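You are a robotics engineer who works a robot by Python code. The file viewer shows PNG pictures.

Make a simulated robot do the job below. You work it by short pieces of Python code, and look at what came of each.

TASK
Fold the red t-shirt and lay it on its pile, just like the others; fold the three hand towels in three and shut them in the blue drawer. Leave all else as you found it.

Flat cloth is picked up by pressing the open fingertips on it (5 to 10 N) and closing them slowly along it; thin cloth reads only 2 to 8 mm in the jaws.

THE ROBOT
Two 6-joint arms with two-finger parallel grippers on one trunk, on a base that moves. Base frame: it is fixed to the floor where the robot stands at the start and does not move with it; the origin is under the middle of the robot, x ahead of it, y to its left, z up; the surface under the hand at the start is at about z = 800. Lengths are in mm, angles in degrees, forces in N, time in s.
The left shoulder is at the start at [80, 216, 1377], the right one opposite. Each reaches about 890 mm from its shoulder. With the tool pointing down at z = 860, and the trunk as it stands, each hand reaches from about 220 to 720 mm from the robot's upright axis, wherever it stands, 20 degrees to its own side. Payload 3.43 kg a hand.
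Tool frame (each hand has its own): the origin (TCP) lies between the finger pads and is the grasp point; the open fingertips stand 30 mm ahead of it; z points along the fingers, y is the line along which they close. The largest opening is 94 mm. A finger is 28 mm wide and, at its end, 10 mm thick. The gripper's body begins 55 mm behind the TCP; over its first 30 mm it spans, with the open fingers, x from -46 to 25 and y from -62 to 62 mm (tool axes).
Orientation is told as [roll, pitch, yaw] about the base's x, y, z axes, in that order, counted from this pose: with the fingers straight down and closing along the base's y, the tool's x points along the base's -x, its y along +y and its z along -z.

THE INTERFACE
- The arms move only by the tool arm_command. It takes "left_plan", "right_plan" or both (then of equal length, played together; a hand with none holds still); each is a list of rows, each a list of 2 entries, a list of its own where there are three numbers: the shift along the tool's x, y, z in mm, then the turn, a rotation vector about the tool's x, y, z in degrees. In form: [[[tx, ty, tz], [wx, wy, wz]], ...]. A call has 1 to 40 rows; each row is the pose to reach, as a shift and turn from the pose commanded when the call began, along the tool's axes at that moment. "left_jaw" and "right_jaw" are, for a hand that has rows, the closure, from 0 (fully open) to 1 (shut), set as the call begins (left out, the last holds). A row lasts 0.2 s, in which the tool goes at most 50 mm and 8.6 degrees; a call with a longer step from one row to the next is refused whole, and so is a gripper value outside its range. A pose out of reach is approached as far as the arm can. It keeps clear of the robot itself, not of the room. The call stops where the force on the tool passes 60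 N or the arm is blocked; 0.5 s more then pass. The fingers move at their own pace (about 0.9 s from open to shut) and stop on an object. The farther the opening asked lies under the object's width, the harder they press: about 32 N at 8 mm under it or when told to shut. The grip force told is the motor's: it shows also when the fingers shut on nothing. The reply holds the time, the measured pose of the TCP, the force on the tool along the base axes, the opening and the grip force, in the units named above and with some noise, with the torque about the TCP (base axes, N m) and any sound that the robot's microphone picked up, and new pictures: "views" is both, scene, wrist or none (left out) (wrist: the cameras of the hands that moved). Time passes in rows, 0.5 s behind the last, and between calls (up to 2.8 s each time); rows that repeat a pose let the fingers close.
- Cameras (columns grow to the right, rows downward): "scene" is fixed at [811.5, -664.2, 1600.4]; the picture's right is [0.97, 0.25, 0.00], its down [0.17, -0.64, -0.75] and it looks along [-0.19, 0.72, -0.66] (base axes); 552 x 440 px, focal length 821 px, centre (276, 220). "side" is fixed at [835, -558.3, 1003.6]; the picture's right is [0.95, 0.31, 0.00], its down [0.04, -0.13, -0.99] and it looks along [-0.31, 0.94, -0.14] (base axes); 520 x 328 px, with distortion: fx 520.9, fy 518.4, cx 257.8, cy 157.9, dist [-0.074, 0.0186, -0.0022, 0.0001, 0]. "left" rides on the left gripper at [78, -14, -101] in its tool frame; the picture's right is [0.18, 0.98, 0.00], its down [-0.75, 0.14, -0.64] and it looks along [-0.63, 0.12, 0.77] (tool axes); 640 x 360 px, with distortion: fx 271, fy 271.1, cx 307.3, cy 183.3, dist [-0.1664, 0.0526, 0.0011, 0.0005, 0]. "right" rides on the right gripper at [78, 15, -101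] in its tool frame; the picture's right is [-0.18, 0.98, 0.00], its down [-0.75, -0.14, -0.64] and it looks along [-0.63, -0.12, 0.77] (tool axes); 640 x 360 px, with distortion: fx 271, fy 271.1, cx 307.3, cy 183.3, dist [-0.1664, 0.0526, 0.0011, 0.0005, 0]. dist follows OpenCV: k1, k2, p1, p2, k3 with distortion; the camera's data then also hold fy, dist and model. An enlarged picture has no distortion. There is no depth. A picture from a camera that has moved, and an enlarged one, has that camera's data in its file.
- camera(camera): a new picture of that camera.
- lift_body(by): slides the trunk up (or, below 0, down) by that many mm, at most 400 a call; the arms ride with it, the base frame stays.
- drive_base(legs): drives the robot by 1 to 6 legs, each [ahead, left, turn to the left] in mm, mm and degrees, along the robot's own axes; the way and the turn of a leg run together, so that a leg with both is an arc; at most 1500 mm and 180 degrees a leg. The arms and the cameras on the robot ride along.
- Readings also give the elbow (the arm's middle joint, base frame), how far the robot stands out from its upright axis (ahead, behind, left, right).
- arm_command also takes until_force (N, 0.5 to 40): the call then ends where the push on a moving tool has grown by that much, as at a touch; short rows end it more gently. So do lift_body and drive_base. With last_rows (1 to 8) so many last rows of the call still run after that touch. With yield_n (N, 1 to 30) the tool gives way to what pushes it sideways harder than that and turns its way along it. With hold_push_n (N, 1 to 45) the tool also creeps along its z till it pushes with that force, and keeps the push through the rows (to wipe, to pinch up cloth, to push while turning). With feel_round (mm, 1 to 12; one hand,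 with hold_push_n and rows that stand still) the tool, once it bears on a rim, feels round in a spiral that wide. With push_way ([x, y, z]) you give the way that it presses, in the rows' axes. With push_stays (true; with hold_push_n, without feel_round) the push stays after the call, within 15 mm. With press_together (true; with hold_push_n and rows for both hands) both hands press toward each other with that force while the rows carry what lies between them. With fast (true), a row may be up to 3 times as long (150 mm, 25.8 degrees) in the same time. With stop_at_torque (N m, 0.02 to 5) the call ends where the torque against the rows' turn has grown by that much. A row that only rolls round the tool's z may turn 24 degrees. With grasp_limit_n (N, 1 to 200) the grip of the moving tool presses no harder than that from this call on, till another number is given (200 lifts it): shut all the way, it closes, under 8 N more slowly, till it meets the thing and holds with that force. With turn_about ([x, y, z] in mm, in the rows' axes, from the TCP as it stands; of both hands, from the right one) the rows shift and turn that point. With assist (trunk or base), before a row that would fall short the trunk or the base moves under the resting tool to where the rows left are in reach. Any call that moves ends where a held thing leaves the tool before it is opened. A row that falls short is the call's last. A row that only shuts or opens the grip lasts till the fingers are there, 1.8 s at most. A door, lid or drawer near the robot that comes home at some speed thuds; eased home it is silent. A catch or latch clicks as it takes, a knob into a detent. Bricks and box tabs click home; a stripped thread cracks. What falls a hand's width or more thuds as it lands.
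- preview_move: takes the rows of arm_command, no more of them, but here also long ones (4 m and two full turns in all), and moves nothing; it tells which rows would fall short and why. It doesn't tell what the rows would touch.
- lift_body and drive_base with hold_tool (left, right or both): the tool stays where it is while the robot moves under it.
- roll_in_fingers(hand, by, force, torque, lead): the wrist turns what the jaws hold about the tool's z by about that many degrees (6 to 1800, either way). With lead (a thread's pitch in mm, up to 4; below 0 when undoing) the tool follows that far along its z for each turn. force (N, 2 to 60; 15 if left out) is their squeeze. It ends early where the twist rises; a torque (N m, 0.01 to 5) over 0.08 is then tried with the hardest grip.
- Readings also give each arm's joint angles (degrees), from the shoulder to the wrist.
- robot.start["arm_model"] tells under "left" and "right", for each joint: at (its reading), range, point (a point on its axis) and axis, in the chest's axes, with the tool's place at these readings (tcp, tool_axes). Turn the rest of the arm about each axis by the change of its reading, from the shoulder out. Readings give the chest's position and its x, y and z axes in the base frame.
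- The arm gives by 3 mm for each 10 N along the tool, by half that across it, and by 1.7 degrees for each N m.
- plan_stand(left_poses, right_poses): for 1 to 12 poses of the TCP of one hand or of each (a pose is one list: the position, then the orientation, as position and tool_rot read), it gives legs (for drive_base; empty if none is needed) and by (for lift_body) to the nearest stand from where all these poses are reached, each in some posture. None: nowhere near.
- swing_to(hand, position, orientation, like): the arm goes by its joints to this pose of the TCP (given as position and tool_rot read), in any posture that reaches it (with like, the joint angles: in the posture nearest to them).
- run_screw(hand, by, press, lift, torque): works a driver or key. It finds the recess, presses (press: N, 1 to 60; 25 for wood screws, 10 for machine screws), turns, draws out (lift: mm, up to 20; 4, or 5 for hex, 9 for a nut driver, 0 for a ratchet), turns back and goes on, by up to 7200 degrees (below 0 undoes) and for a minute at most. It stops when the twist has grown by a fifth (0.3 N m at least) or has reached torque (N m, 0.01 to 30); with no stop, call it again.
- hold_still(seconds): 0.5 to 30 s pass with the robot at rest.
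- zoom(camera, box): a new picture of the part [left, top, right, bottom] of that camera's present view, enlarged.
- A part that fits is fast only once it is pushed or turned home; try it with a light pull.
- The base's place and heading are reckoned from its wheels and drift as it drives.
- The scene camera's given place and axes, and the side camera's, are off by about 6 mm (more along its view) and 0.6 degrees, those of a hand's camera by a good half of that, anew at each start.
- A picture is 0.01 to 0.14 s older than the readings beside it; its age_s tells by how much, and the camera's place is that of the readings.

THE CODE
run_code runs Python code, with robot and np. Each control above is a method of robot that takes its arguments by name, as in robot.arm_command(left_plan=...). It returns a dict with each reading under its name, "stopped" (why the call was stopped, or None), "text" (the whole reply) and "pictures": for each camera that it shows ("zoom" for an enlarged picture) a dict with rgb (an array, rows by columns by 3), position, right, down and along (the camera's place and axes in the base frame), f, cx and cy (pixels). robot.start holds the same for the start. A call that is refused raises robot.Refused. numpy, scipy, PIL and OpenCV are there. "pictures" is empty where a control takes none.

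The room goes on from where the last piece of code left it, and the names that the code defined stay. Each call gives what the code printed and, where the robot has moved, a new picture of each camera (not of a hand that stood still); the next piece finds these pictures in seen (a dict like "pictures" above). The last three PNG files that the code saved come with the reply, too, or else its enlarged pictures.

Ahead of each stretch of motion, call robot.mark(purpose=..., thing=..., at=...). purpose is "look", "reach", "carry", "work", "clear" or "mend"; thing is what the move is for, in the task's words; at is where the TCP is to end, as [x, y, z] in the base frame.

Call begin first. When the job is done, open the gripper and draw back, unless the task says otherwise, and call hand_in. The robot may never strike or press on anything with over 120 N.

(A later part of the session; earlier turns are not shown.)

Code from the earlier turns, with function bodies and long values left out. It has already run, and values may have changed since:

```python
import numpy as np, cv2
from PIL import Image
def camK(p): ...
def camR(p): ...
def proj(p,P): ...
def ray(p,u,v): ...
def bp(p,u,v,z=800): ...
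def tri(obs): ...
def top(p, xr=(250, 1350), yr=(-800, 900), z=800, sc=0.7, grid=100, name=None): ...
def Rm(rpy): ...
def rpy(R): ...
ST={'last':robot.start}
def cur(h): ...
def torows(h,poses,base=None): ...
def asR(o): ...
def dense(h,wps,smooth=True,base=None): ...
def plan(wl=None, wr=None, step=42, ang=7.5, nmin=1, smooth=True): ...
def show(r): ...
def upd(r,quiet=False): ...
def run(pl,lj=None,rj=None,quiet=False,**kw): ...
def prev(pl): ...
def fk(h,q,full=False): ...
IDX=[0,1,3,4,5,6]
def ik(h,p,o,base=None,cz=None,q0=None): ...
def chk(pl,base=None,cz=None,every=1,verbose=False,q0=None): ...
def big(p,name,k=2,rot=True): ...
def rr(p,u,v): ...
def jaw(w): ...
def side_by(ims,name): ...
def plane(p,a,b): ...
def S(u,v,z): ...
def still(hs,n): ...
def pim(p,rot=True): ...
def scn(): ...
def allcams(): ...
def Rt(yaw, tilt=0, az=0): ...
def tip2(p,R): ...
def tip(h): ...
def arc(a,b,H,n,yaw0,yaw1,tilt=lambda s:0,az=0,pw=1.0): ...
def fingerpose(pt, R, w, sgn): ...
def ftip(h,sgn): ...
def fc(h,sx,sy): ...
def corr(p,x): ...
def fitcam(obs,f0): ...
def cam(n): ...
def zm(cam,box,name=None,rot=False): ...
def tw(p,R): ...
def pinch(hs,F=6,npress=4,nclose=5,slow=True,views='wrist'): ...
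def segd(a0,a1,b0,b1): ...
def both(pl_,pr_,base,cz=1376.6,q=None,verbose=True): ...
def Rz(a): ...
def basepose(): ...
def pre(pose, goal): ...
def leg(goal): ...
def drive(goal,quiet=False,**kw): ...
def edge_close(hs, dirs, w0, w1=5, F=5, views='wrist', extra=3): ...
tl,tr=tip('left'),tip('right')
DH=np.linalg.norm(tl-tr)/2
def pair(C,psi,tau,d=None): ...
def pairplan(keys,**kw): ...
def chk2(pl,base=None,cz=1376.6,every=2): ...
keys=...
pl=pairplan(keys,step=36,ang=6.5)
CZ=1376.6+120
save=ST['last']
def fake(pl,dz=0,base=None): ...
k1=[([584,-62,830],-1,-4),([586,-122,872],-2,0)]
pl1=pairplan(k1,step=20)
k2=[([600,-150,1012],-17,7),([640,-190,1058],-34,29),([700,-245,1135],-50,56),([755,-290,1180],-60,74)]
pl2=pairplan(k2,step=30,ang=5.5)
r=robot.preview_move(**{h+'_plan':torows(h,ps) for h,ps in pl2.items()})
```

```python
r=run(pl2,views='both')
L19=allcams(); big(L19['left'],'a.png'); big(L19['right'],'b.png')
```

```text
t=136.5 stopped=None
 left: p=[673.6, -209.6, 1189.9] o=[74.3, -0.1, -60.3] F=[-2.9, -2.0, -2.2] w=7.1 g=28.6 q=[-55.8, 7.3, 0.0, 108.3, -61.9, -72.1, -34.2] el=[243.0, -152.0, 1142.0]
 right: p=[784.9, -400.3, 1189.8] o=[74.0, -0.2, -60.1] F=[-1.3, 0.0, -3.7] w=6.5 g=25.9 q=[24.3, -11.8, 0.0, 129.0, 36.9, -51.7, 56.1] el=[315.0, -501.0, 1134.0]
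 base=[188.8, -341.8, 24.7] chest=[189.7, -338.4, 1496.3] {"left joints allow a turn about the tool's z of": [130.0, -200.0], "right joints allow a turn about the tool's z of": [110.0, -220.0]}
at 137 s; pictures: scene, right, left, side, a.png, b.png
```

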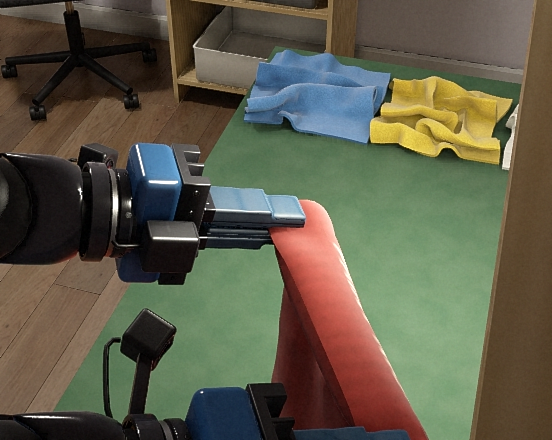

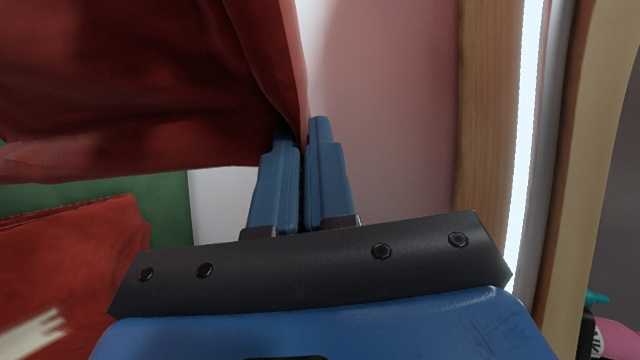

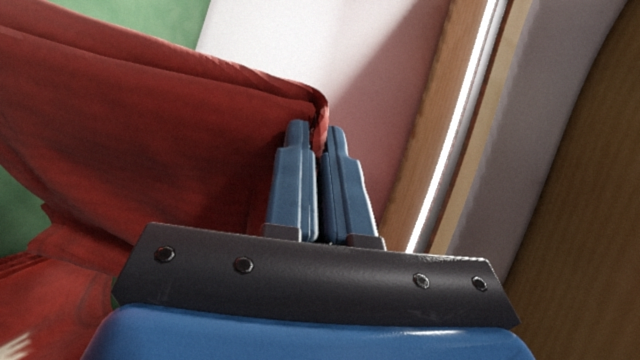

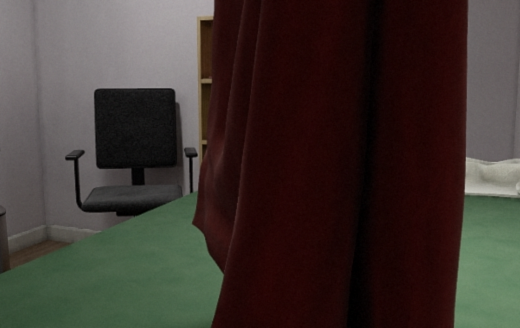

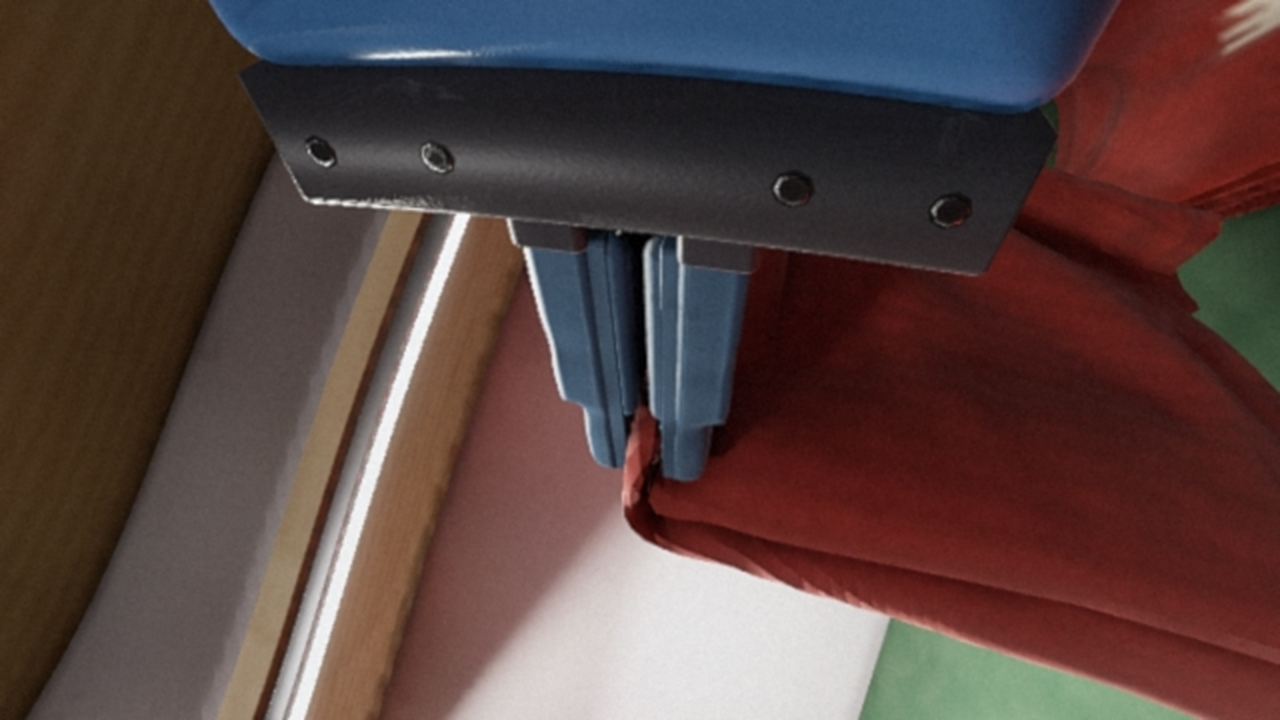

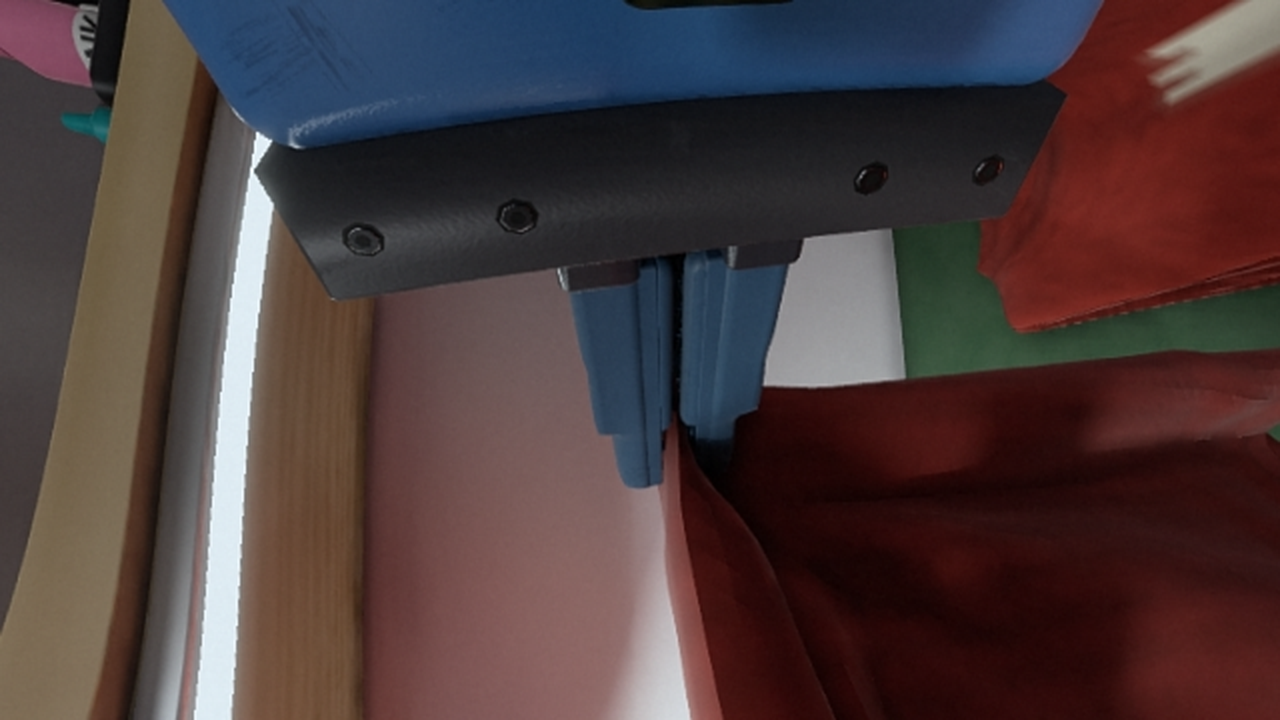

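```python
r_=L19['right']
for n,uv in dict(wall=(458,160),led=(528,160),housing=(557,160),front=(565,160),fronttop=(605,160)).items():
    d=ray(r_,*uv); o=r_['position']; print(n,[np.round(o+d*(x-o[0])/d[0]) for x in (830,870,920,1100)])
r=drive([189,-345,-5])
L20=allcams(); big(L20['left'],'a.png'); big(L20['right'],'b.png')
top(L20['right'],xr=(550,1120),yr=(-860,-340),z=836,sc=1.4,grid=50,name='c.png')
```

```text
wall [array([ 830., -396., 1264.]), array([ 870., -400., 1272.]), array([ 920., -406., 1282.]), array([1100., -425., 1318.])]
led [array([ 830., -395., 1301.]), array([ 870., -399., 1318.]), array([ 920., -404., 1340.]), array([1100., -421., 1416.])]
housing [array([ 830., -394., 1316.]), array([ 870., -398., 1336.]), array([ 920., -403., 1362.]), array([1100., -420., 1454.])]
front [array([ 830., -394., 1320.]), array([ 870., -398., 1341.]), array([ 920., -403., 1368.]), array([1100., -420., 1464.])]
fronttop [array([ 830., -394., 1336.]), array([ 870., -398., 1362.]), array([ 920., -402., 1394.]), array([1100., -419., 1508.])]
t=139.8 stopped=None
 left: p=[675.7, -465.3, 1189.7] o=[74.3, -0.2, -89.5] F=[-2.8, -1.4, -0.5] w=7.1 g=28.9 q=[-55.7, 7.3, 0.0, 108.3, -61.9, -72.0, -34.1] el=[328.0, -205.0, 1142.0]
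 right: p=[679.0, -686.2, 1189.5] o=[74.0, -0.2, -89.4] F=[-0.3, 0.1, -1.8] w=6.5 g=25.3 q=[24.3, -11.9, 0.0, 129.0, 36.9, -51.7, 56.0] el=[219.0, -544.0, 1134.0]
 base=[191.1, -344.3, -4.5] chest=[190.4, -341.0, 1496.3]
at 140 s; pictures: scene, right, left, side, a.png, b.png, c.png
```

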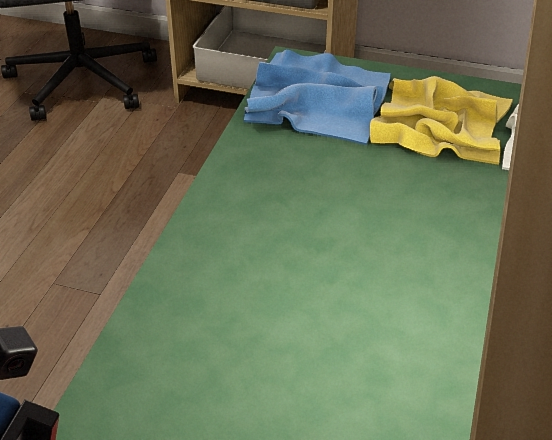

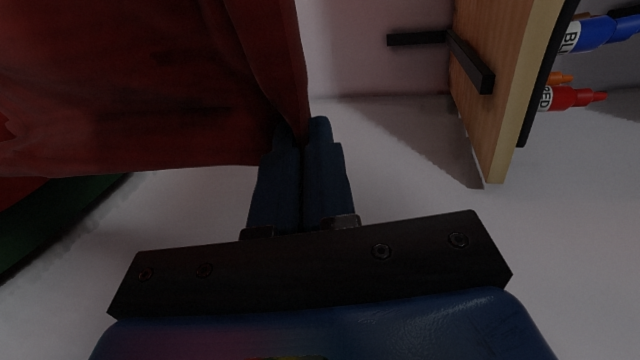

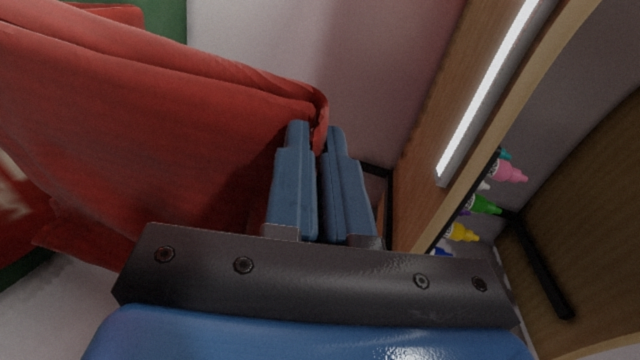

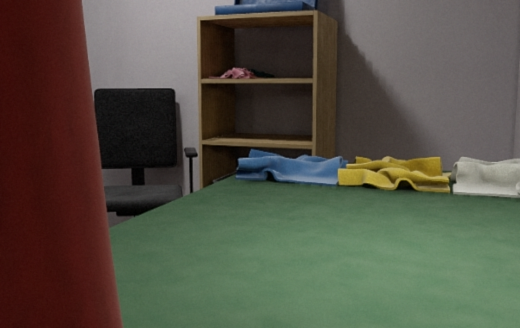

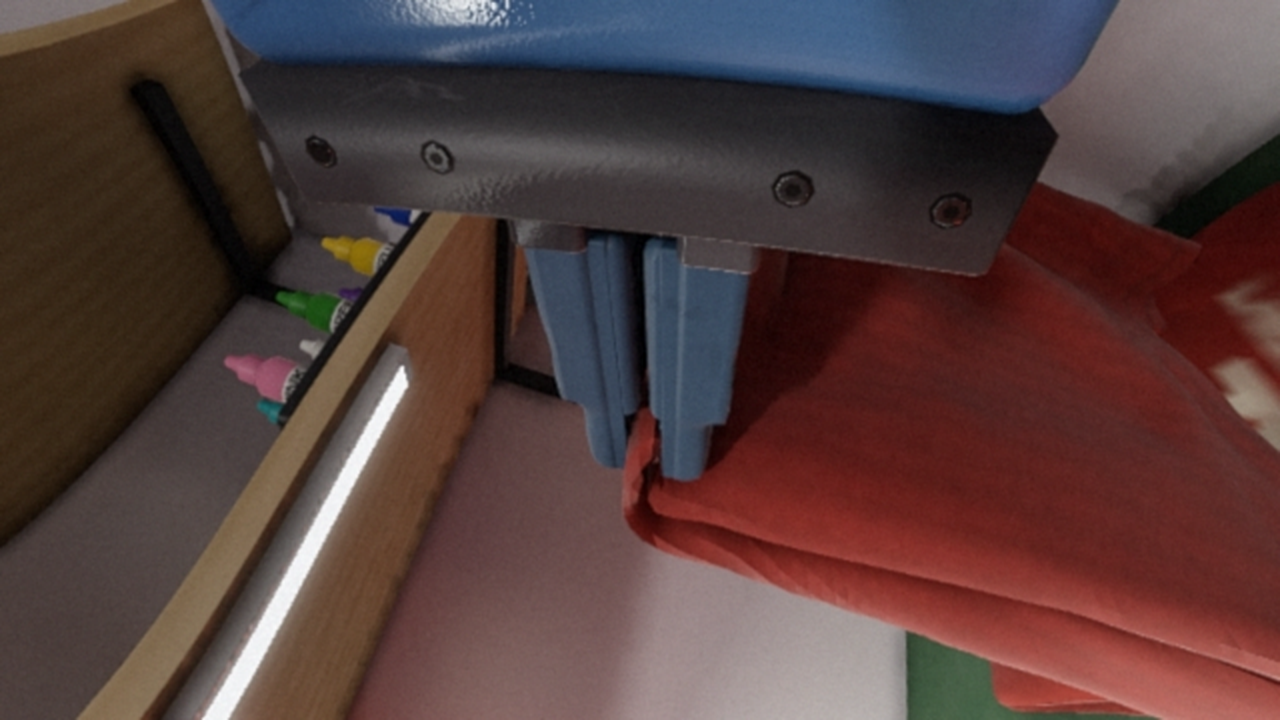

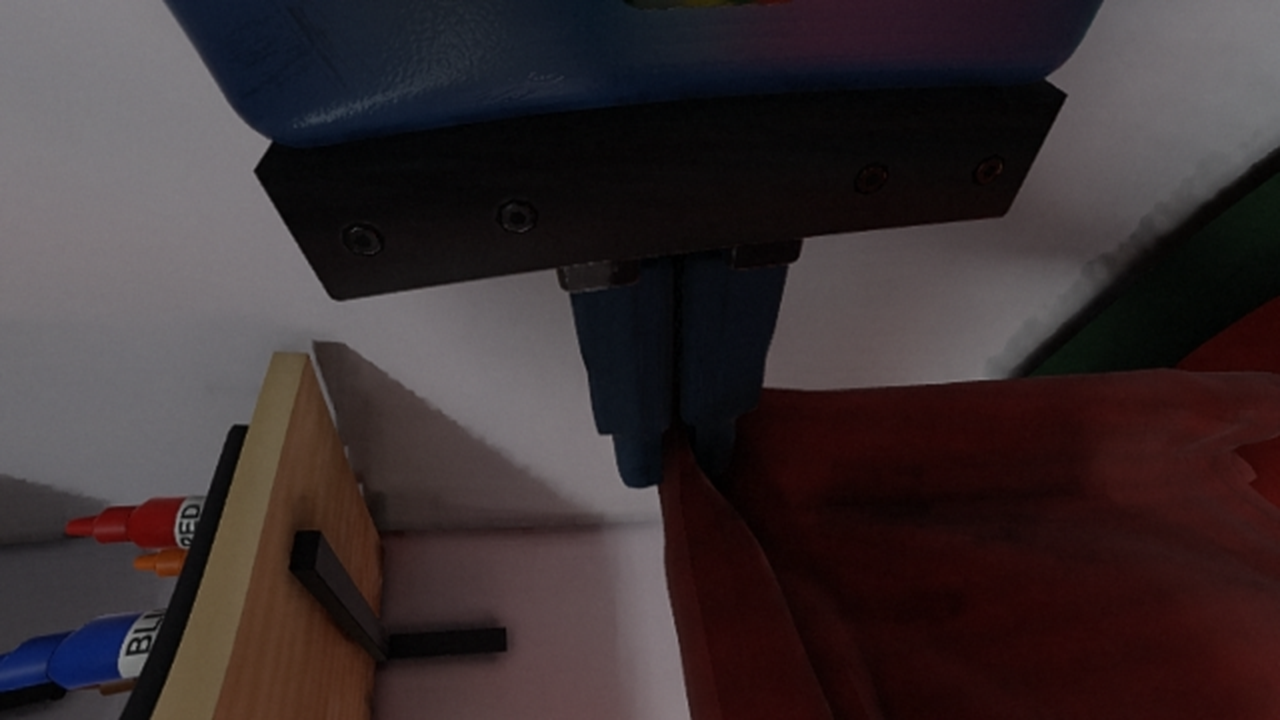

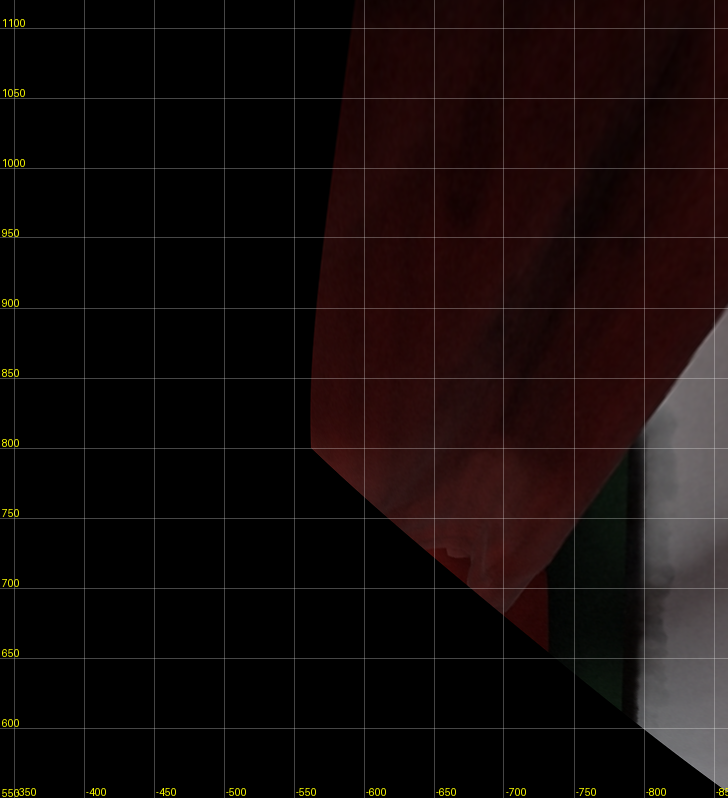

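```python
r_,l_=L20['right'],L20['left']
def onplane(p,uv,ax,v):
    d=ray(p,*uv); o=np.array(p['position']); return o+d*(v-o[ax])/d[ax]
print('bracket root',onplane(r_,(447,36),0,1097),'lower end',onplane(r_,(387,40),0,1090))
print('bracket front',[onplane(r_,(480,92),2,z) for z in (1290,1300,1305)])
print('shelf corner',onplane(r_,(486,183),2,1316))
print('hem corner',[onplane(l_,(33,243),0,x) for x in (690,715,740)])
print('pile far left corner',bp(l_,140,8,836),bp(l_,143,26,836),'wall',bp(l_,186,20,800),'right edge',bp(r_,48,177,836),bp(r_,0,207,836))
a=zm('left',[0,130,230,360]); b=zm('right',[0,60,160,220]); 
def gain(im,g): return Image.fromarray((255*np.clip((np.array(im)/255.)**0.6*g,0,1)).astype(np.uint8))
side_by([gain(pim(a,False).rotate(90,expand=True),1.1),gain(pim(b,False).rotate(90,expand=True),1.6)],'a.png')
```

```text
bracket root [1097.  -720.4 1307.5] lower end [1090.  -719.  1208.8]
bracket front [array([ 794.5, -696.1, 1290. ]), array([ 830.2, -710.8, 1300. ]), array([ 848.1, -718.2, 1305. ])]
shelf corner [ 805.  -792.7 1316. ]
hem corner [array([ 690. , -763.7,  798.4]), array([ 715. , -843.8,  712. ]), array([ 740. , -923.9,  625.6])]
pile far left corner [ 950.1 -463.7  836. ] [ 951.6 -490.1  836. ] wall [1112.9 -502.1  800. ] right edge [ 708.9 -727.9  836. ] [ 657.6 -727.8  836. ]
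at 142 s; pictures: a.png
```

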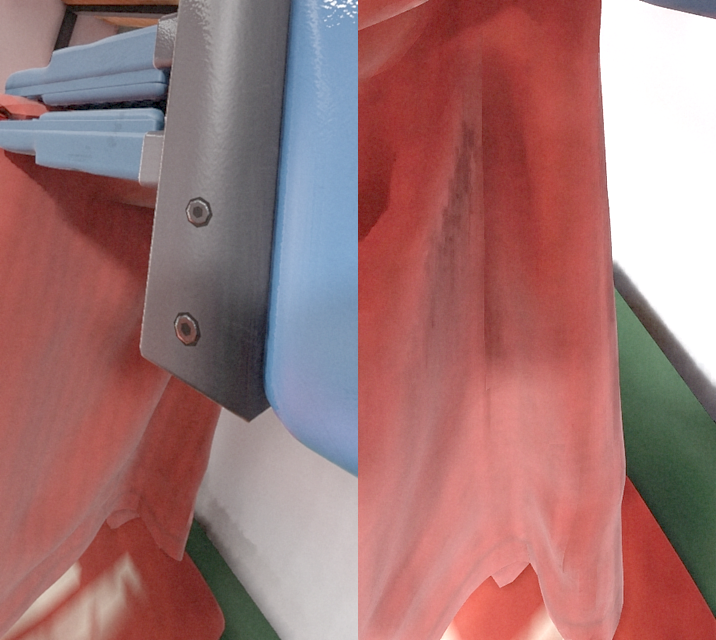

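```python
k3=[([790,-590,1192],-90.5,84),([950,-599,1192],-91,85),([1022,-601,1180],-91,85),([1016,-601,1148],-91,83),([960,-600,1122],-91,79),([880,-599,1062],-91,73)]
pl3=pairplan(k3,step=24,ang=5); chk2(pl3,cz=CZ,every=4)
r=robot.preview_move(**{h+'_plan':torows(h,ps) for h,ps in pl3.items()}); print(r['text'])
if r['text'].startswith('every'):
    r=run(pl3,views='both')
    L21=allcams()
    side_by([gain(pim(L21['left'],False).rotate(90,expand=True),1.1),gain(pim(L21['right'],False).rotate(90,expand=True),1.3)],'a.png')
```

```text
0 [ 699. -470. 1192.] err 0 0 gap 143 [-53.   9. 105. -63. -68. -33.] [ 23. -10. 126.  37. -47.  56.]
4 [ 791. -481. 1195.] err 0 0 gap 143 [-44.  17.  90. -69. -53. -26.] [ 18.   2. 110.  41. -34.  52.]
8 [ 884. -486. 1195.] err 0 0 gap 143 [-37.  28.  71. -71. -43. -20.] [ 14.  15.  92.  39. -28.  53.]
12 [ 977. -489. 1190.] err 0 0 gap 143 [-31.  46.  40. -88. -35.   1.] [ 11.  30.  67.  49. -19.  41.]
16 [ 950. -489. 1134.] err 0 0 gap 143 [-33.  42.  40. -85. -36.   0.] [ 12.  26.  68.  48. -20.  41.]
20 [ 871. -488. 1086.] err 0 0 gap 143 [-38.  28.  58. -70. -42. -13.] [ 14.  13.  81.  40. -27.  48.]
21 [ 853. -488. 1071.] err 0 0 gap 143 [-39.  26.  60. -69. -44. -13.] [ 15.  11.  83.  41. -27.  47.]
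left hand would fall short: row 15 (row 15: the arm is stretched; short by 12.0 mm and 1.0 degrees; another posture of the arm reaches the last pose; with assist the robot looks for a place from which the rows are in reach)
at 142 s; pictures: scene, side
```

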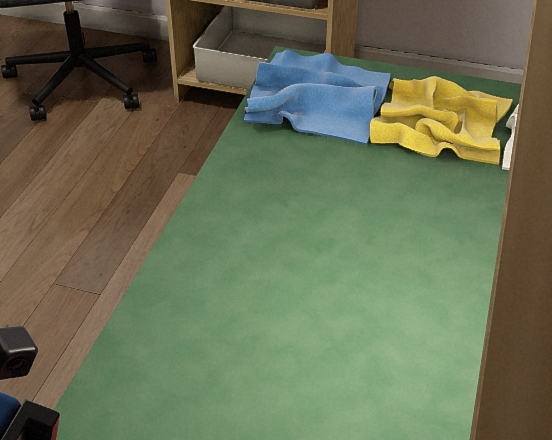

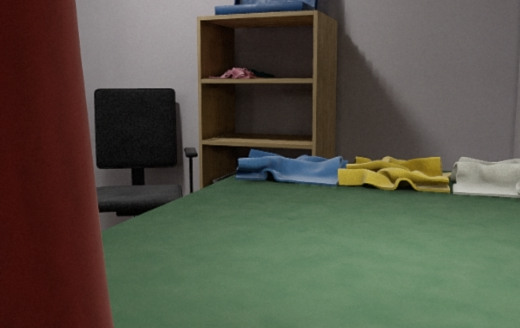

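```python
k3=[([790,-590,1192],-90.5,82,2),([950,-599,1192],-91,84,5),([1018,-601,1180],-91,83,7),([1012,-601,1148],-91,79,7),([958,-600,1122],-91,76,5),([880,-599,1062],-91,72,2)]
wl=[];wr=[]
for C,psi,tau,tws in k3:
    a,b=pair(C,psi,tau); t=a[0]+30*a[1][:,2]; wl.append(tw(t,Rz(-tws)@a[1])); wr.append(b)
pl3=plan(wl,wr,step=24,ang=5)
r=robot.preview_move(**{h+'_plan':torows(h,ps) for h,ps in pl3.items()}); print(r['text'])
if r['text'].startswith('every'):
    r=run(pl3,views='both')
    L21=allcams()
    side_by([gain(pim(L21['left'],False).rotate(90,expand=True),1.1),gain(pim(L21['right'],False).rotate(90,expand=True),1.3)],'a.png')
```

```text
every row is in reach
t=146.9 stopped=None
 left: p=[852.5, -487.2, 1071.7] o=[72.1, 0.1, -93.2] F=[-0.1, 0.6, 0.1] w=7.0 g=28.7 q=[-38.3, 25.7, 0.0, 61.8, -65.6, -41.8, -17.1] el=[426.0, -262.0, 1186.0]
 right: p=[849.1, -709.2, 1071.7] o=[72.1, 0.2, -91.3] F=[0.3, 1.5, -0.4] w=6.3 g=25.8 q=[15.0, 11.2, 0.0, 83.1, 38.7, -28.5, 49.2] el=[353.0, -598.0, 1148.0]
 base=[191.0, -344.3, -4.5] chest=[189.5, -341.7, 1496.3] {"left joints allow a turn about the tool's z of": [150.0, -190.0], "right joints allow a turn about the tool's z of": [120.0, -220.0]}
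at 147 s; pictures: scene, right, left, side, a.png
```

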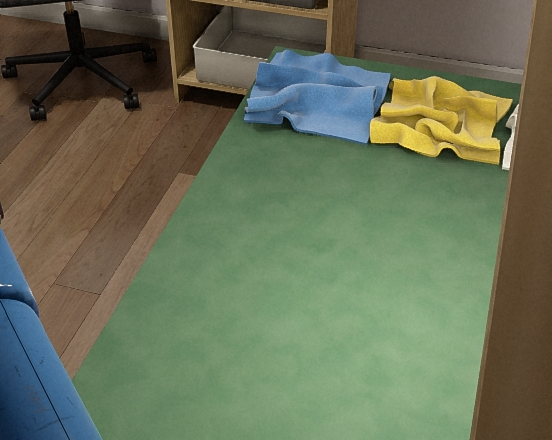

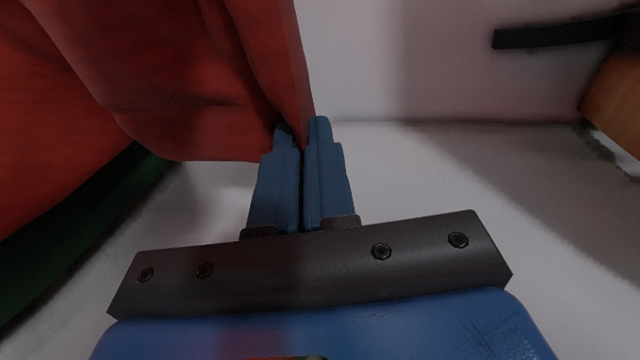

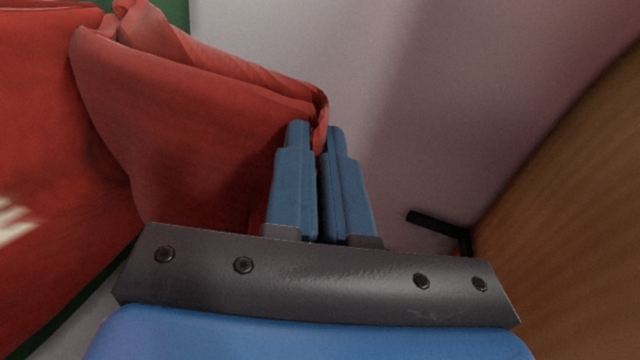

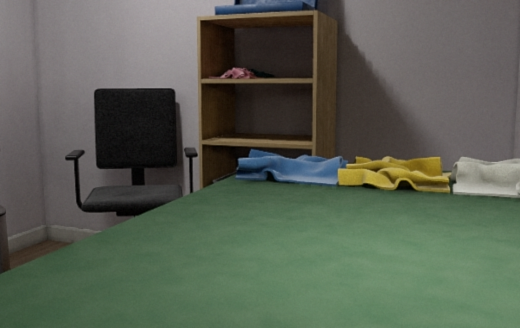

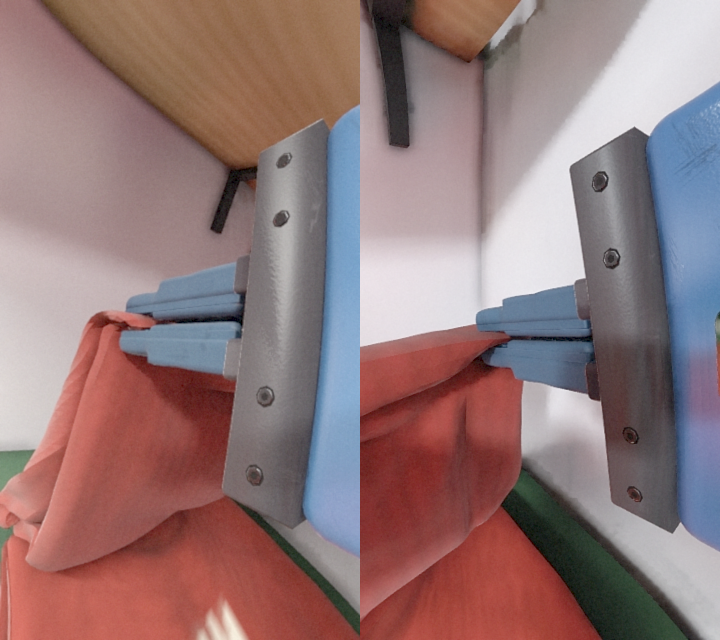

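```python
k4=[([780,-598,980],-91,67),([700,-597,906],-91,63),([668,-596,876],-91,61),([650,-596,862],-91,60)]
pl4=pairplan(k4,step=20,ang=5)
r=robot.preview_move(**{h+'_plan':torows(h,ps) for h,ps in pl4.items()}); print(r['text'])
if r['text'].startswith('every'):
    r=run(pl4,views='both')
    L22=allcams()
    side_by([gain(pim(L22['left'],False).rotate(90,expand=True),1.1),gain(pim(L22['right'],False).rotate(90,expand=True),1.3)],'a.png')
    top(L22['left'],xr=(550,1120),yr=(-860,-340),z=850,sc=1.4,grid=50,name='c.png')
```

```text
left hand would fall short: row 14, 15 (row 14: the arm would meet the robot's body; short by 20.0 mm and 1.0 degrees; no clear posture reaches the last pose from here; it does with the base -71.0 mm ahead and -71.0 to the left; it does with the tool turned by [0.0, 15.0, 0.0] degrees about the base axes; with assist the robot looks for a place from which the rows are in reach)
at 148 s; pictures: scene, side
```

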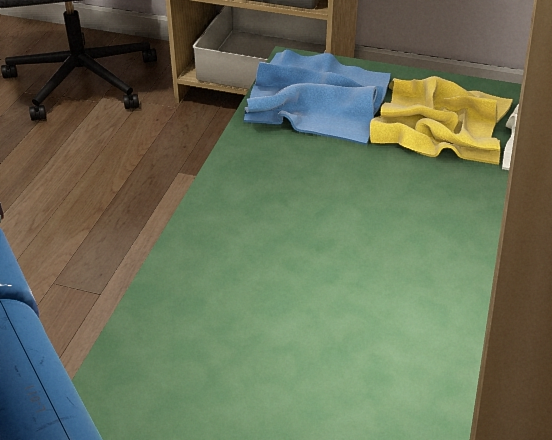

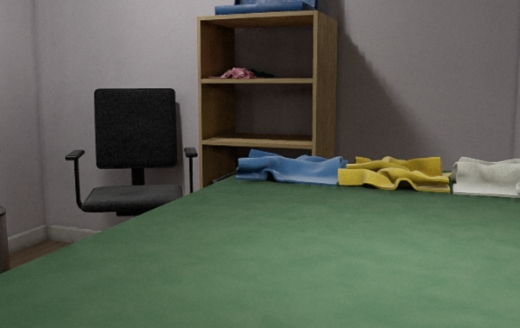

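```python
k4=[([780,-598,980],-91,63),([700,-597,906],-91,53),([668,-596,876],-91,48),([650,-596,861],-91,46)]
pl4=pairplan(k4,step=20,ang=5)
r=robot.preview_move(**{h+'_plan':torows(h,ps) for h,ps in pl4.items()}); print(r['text'])
if r['text'].startswith('every'):
    r=run(pl4,views='both')
    L22=allcams()
    side_by([gain(pim(L22['left'],False).rotate(90,expand=True),1.1),gain(pim(L22['right'],False).rotate(90,expand=True),1.3)],'a.png')
    top(L22['left'],xr=(550,1120),yr=(-860,-340),z=850,sc=1.4,grid=50,name='c.png')
```

```text
every row is in reach
t=151.4 stopped=None
 left: p=[630.1, -486.2, 882.1] o=[45.9, 0.1, -90.7] F=[0.3, -1.3, 0.3] w=7.0 g=28.6 q=[-56.3, 11.4, 0.0, 62.5, -47.5, -57.6, -9.3] el=[339.0, -227.0, 1149.0]
 right: p=[626.5, -707.9, 881.7] o=[45.9, -0.5, -90.6] F=[3.1, 1.2, 0.9] w=6.3 g=25.8 q=[27.6, -11.0, 0.0, 87.7, 34.6, -40.7, 39.0] el=[225.0, -545.0, 1134.0]
 base=[191.0, -344.3, -4.5] chest=[189.6, -341.8, 1496.3] {"left joints allow a turn about the tool's z of": [160.0, -180.0], "right joints allow a turn about the tool's z of": [130.0, -210.0]}
at 152 s; pictures: scene, right, left, side, a.png, c.png
```

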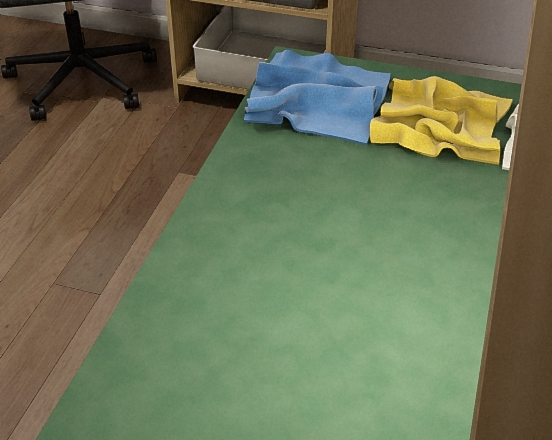

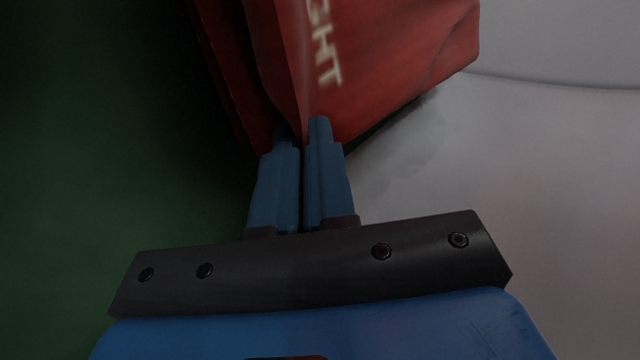

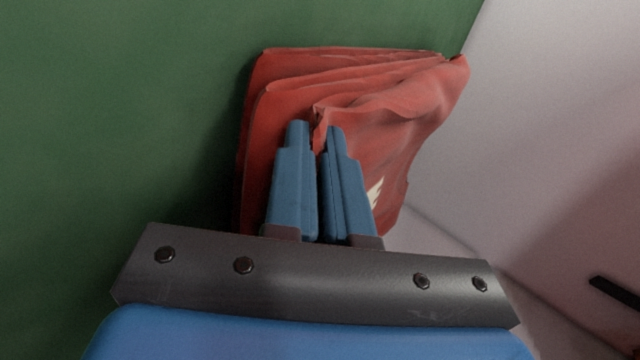

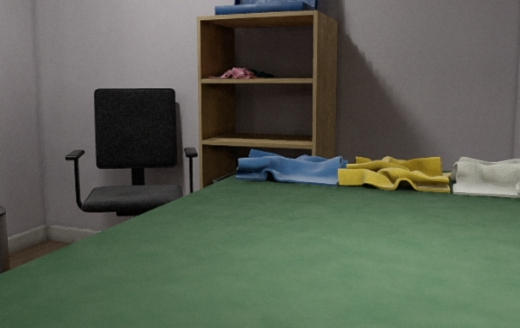

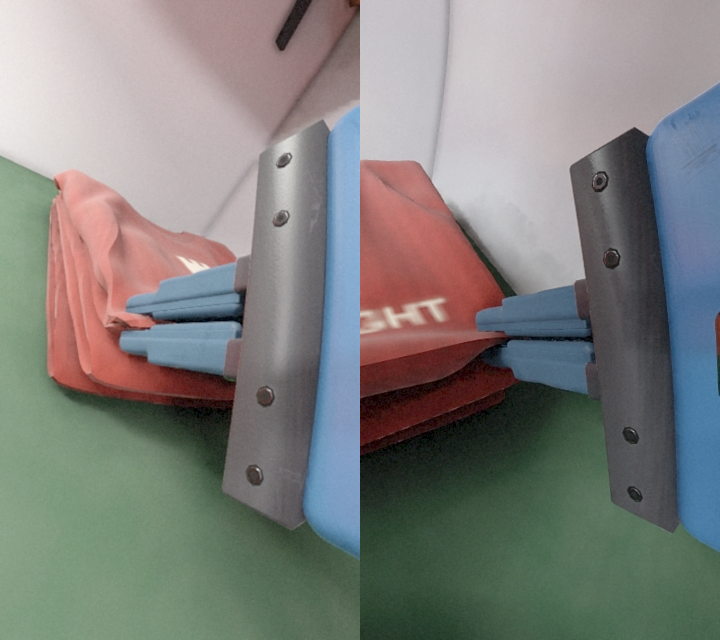

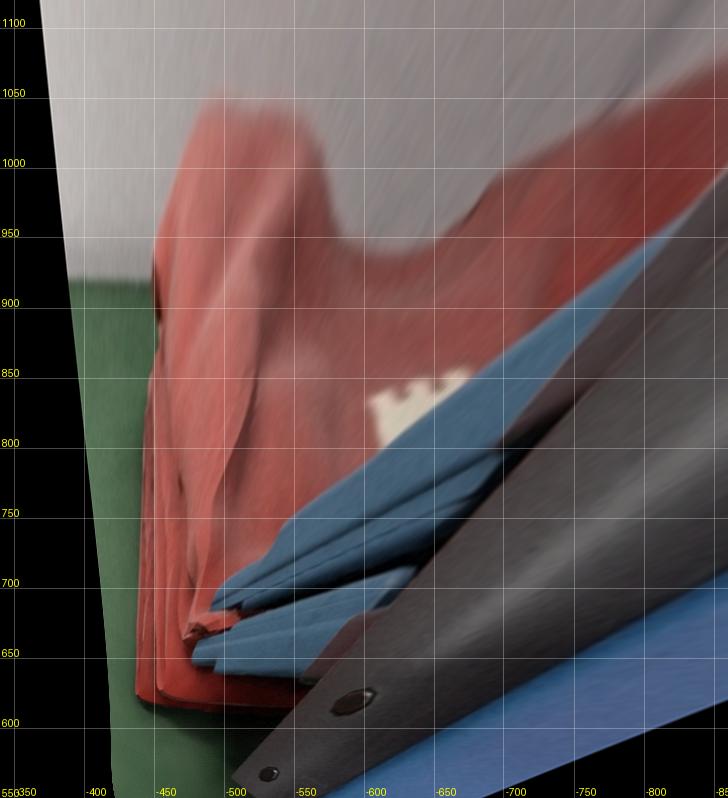

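```python
def aspect_box(cx,cy,w,W=640,H=360):
    h=w*H/W; l=min(max(cx-w/2,0),W-w); t=min(max(cy-h/2,0),H-h); return [l,t,l+w,t+h]
za=zm('left',aspect_box(370,85,230)); zb=zm('right',aspect_box(400,65,230)); zc=zm('left',aspect_box(390,170,230))
def up90(p,g=1.1,k=1.5): 
    im=gain(pim(p,False).rotate(90,expand=True),g); return im.resize((int(im.width*k),int(im.height*k)),Image.LANCZOS)
side_by([up90(za),up90(zc),up90(zb,1.3)],'a.png')
```

```text
at 154 s; pictures: a.png
```

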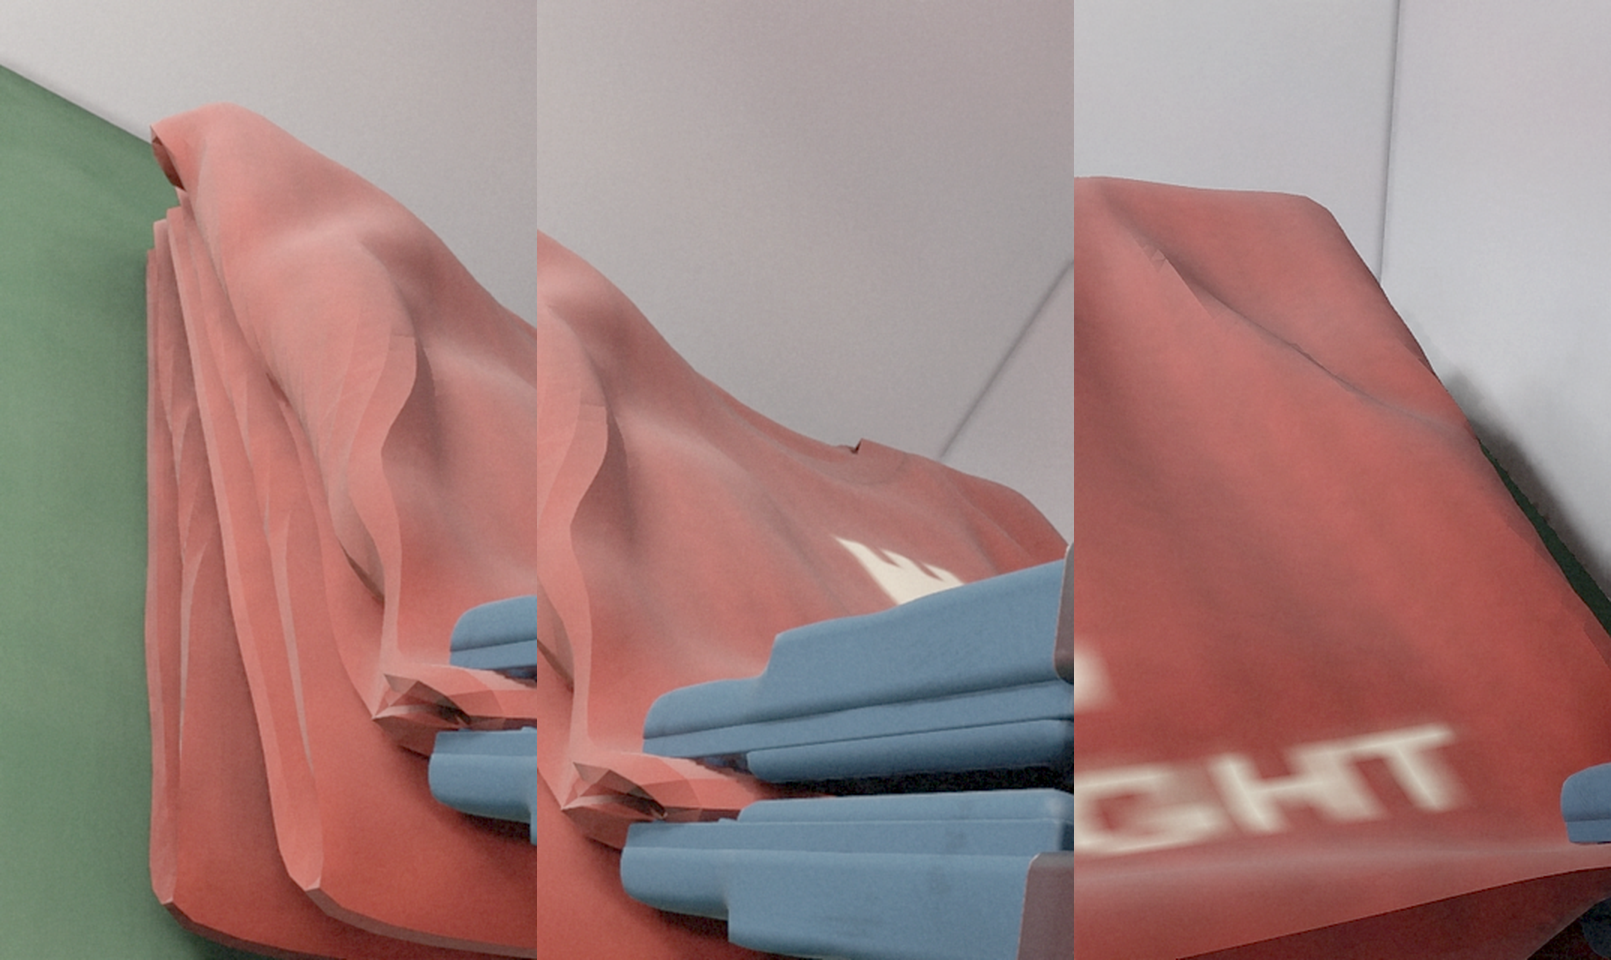

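```python
robot.mark(purpose='carry',thing='folded red t-shirt to its pile',at=[620,-707,878])
pl=pairplan([([643,-595,856],-91,45)],step=5); run(pl,quiet=True)
k5=[([641,-595,856],-91,45),([624,-595,857],-91,41),([603,-595,864],-91,36),([596,-595,905],-91,30)]
pl=pairplan(k5,step=12,ang=5); pl={h:[cur(h)]*2+v for h,v in pl.items()}
a0=pl['left'][-1]; b0=pl['right'][-1]
save=ST['last']; fake(pl)
pb=plan([tw([745,-440,985],Rt(-91,18))],[tw([560,-640,960],Rt(-60,28,0))],step=35); ST['last']=save
pl={h:pl[h]+pb[h] for h in pl}
r=robot.preview_move(**{h+'_plan':torows(h,ps) for h,ps in pl.items()}); print(r['text'])
if r['text'].startswith('every'):
    robot.mark(purpose='clear',thing='let go of the folded red t-shirt',at=list(pl['left'][-1][0]))
    r=run(pl,lj=jaw(24),rj=jaw(24),views='both')
    L23=allcams()
    gain(pim(L23['left']).resize((1280,720),Image.LANCZOS),1.1).save('a.png'); gain(pim(L23['right']).resize((1280,720),Image.LANCZOS),1.2).save('b.png')
    top(L23['left'],xr=(550,1120),yr=(-860,-340),z=856,sc=1.4,grid=50,name='c.png')
```

```text
left hand would fall short: row 3, 4, 5, 6, 7, 8 (row 3: the arm would meet the robot's body; short by 4.0 mm and 1.0 degrees; another posture of the arm reaches the last pose; with assist the robot looks for a place from which the rows are in reach)
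at 155 s; pictures: scene, right, left, side
```

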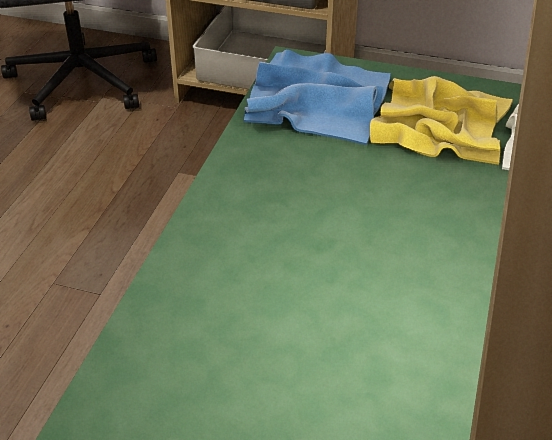

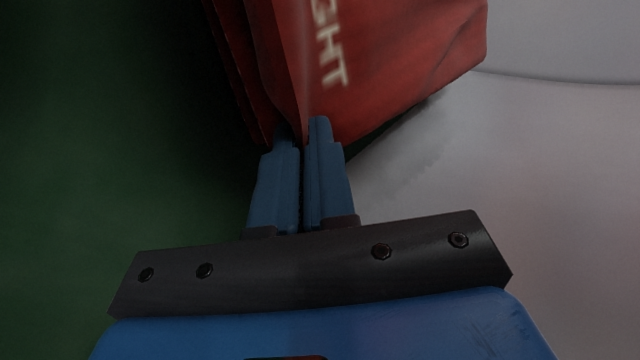

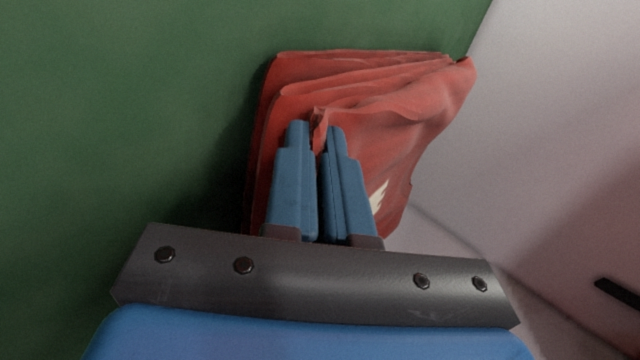

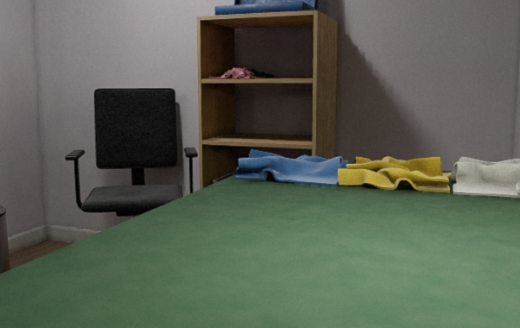

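```python
for tt in ([43,36,29,24],[41,33,25,18]):
    k5=[([641,-595,856],-91,tt[0]),([624,-595,857],-91,tt[1]),([603,-595,864],-91,tt[2]),([596,-595,905],-91,tt[3])]
    pl=pairplan(k5,step=12,ang=4); pl={h:[cur(h)]*2+v for h,v in pl.items()}
    save=ST['last']; fake(pl)
    pb=plan([tw([745,-440,985],Rt(-91,18))],[tw([570,-660,960],Rt(-60,20,0))],step=35); ST['last']=save
    pl={h:pl[h]+pb[h] for h in pl}
    r=robot.preview_move(**{h+'_plan':torows(h,ps) for h,ps in pl.items()}); print(r['text'])
    if r['text'].startswith('every'): break
if r['text'].startswith('every'):
    robot.mark(purpose='clear',thing='let go of the folded red t-shirt',at=list(pl['left'][-1][0]))
    r=run(pl,lj=jaw(24),rj=jaw(24),views='both')
    L23=allcams()
    gain(pim(L23['left']).resize((1280,720),Image.LANCZOS),1.1).save('a.png'); gain(pim(L23['right']).resize((1280,720),Image.LANCZOS),1.2).save('b.png')
    top(L23['left'],xr=(550,1120),yr=(-860,-340),z=856,sc=1.4,grid=50,name='c.png')
```

```text
every row is in reach
t=166.3 stopped=None
 left: p=[735.7, -439.7, 1013.3] o=[17.8, 0.3, -90.9] F=[-2.2, 0.5, -0.9] w=24.0 g=0.0 q=[-33.9, 22.9, 0.0, 79.4, -11.0, -88.2, -53.5] el=[424.0, -242.0, 1176.9]
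 right: p=[559.6, -661.5, 988.1] o=[17.4, -9.4, -61.6] F=[0.7, 0.1, -1.7] w=24.3 g=0.0 q=[18.2, -15.1, 0.0, 119.7, 7.7, -86.5, 38.2] el=[198.0, -540.0, 1137.0]
 base=[191.0, -344.3, -4.5] chest=[189.8, -341.6, 1496.3] {"left joints allow a turn about the tool's z of": [110.0, -220.0], "right joints allow a turn about the tool's z of": [130.0, -210.0]}
at 166 s; pictures: scene, right, left, side, a.png, b.png, c.png
```

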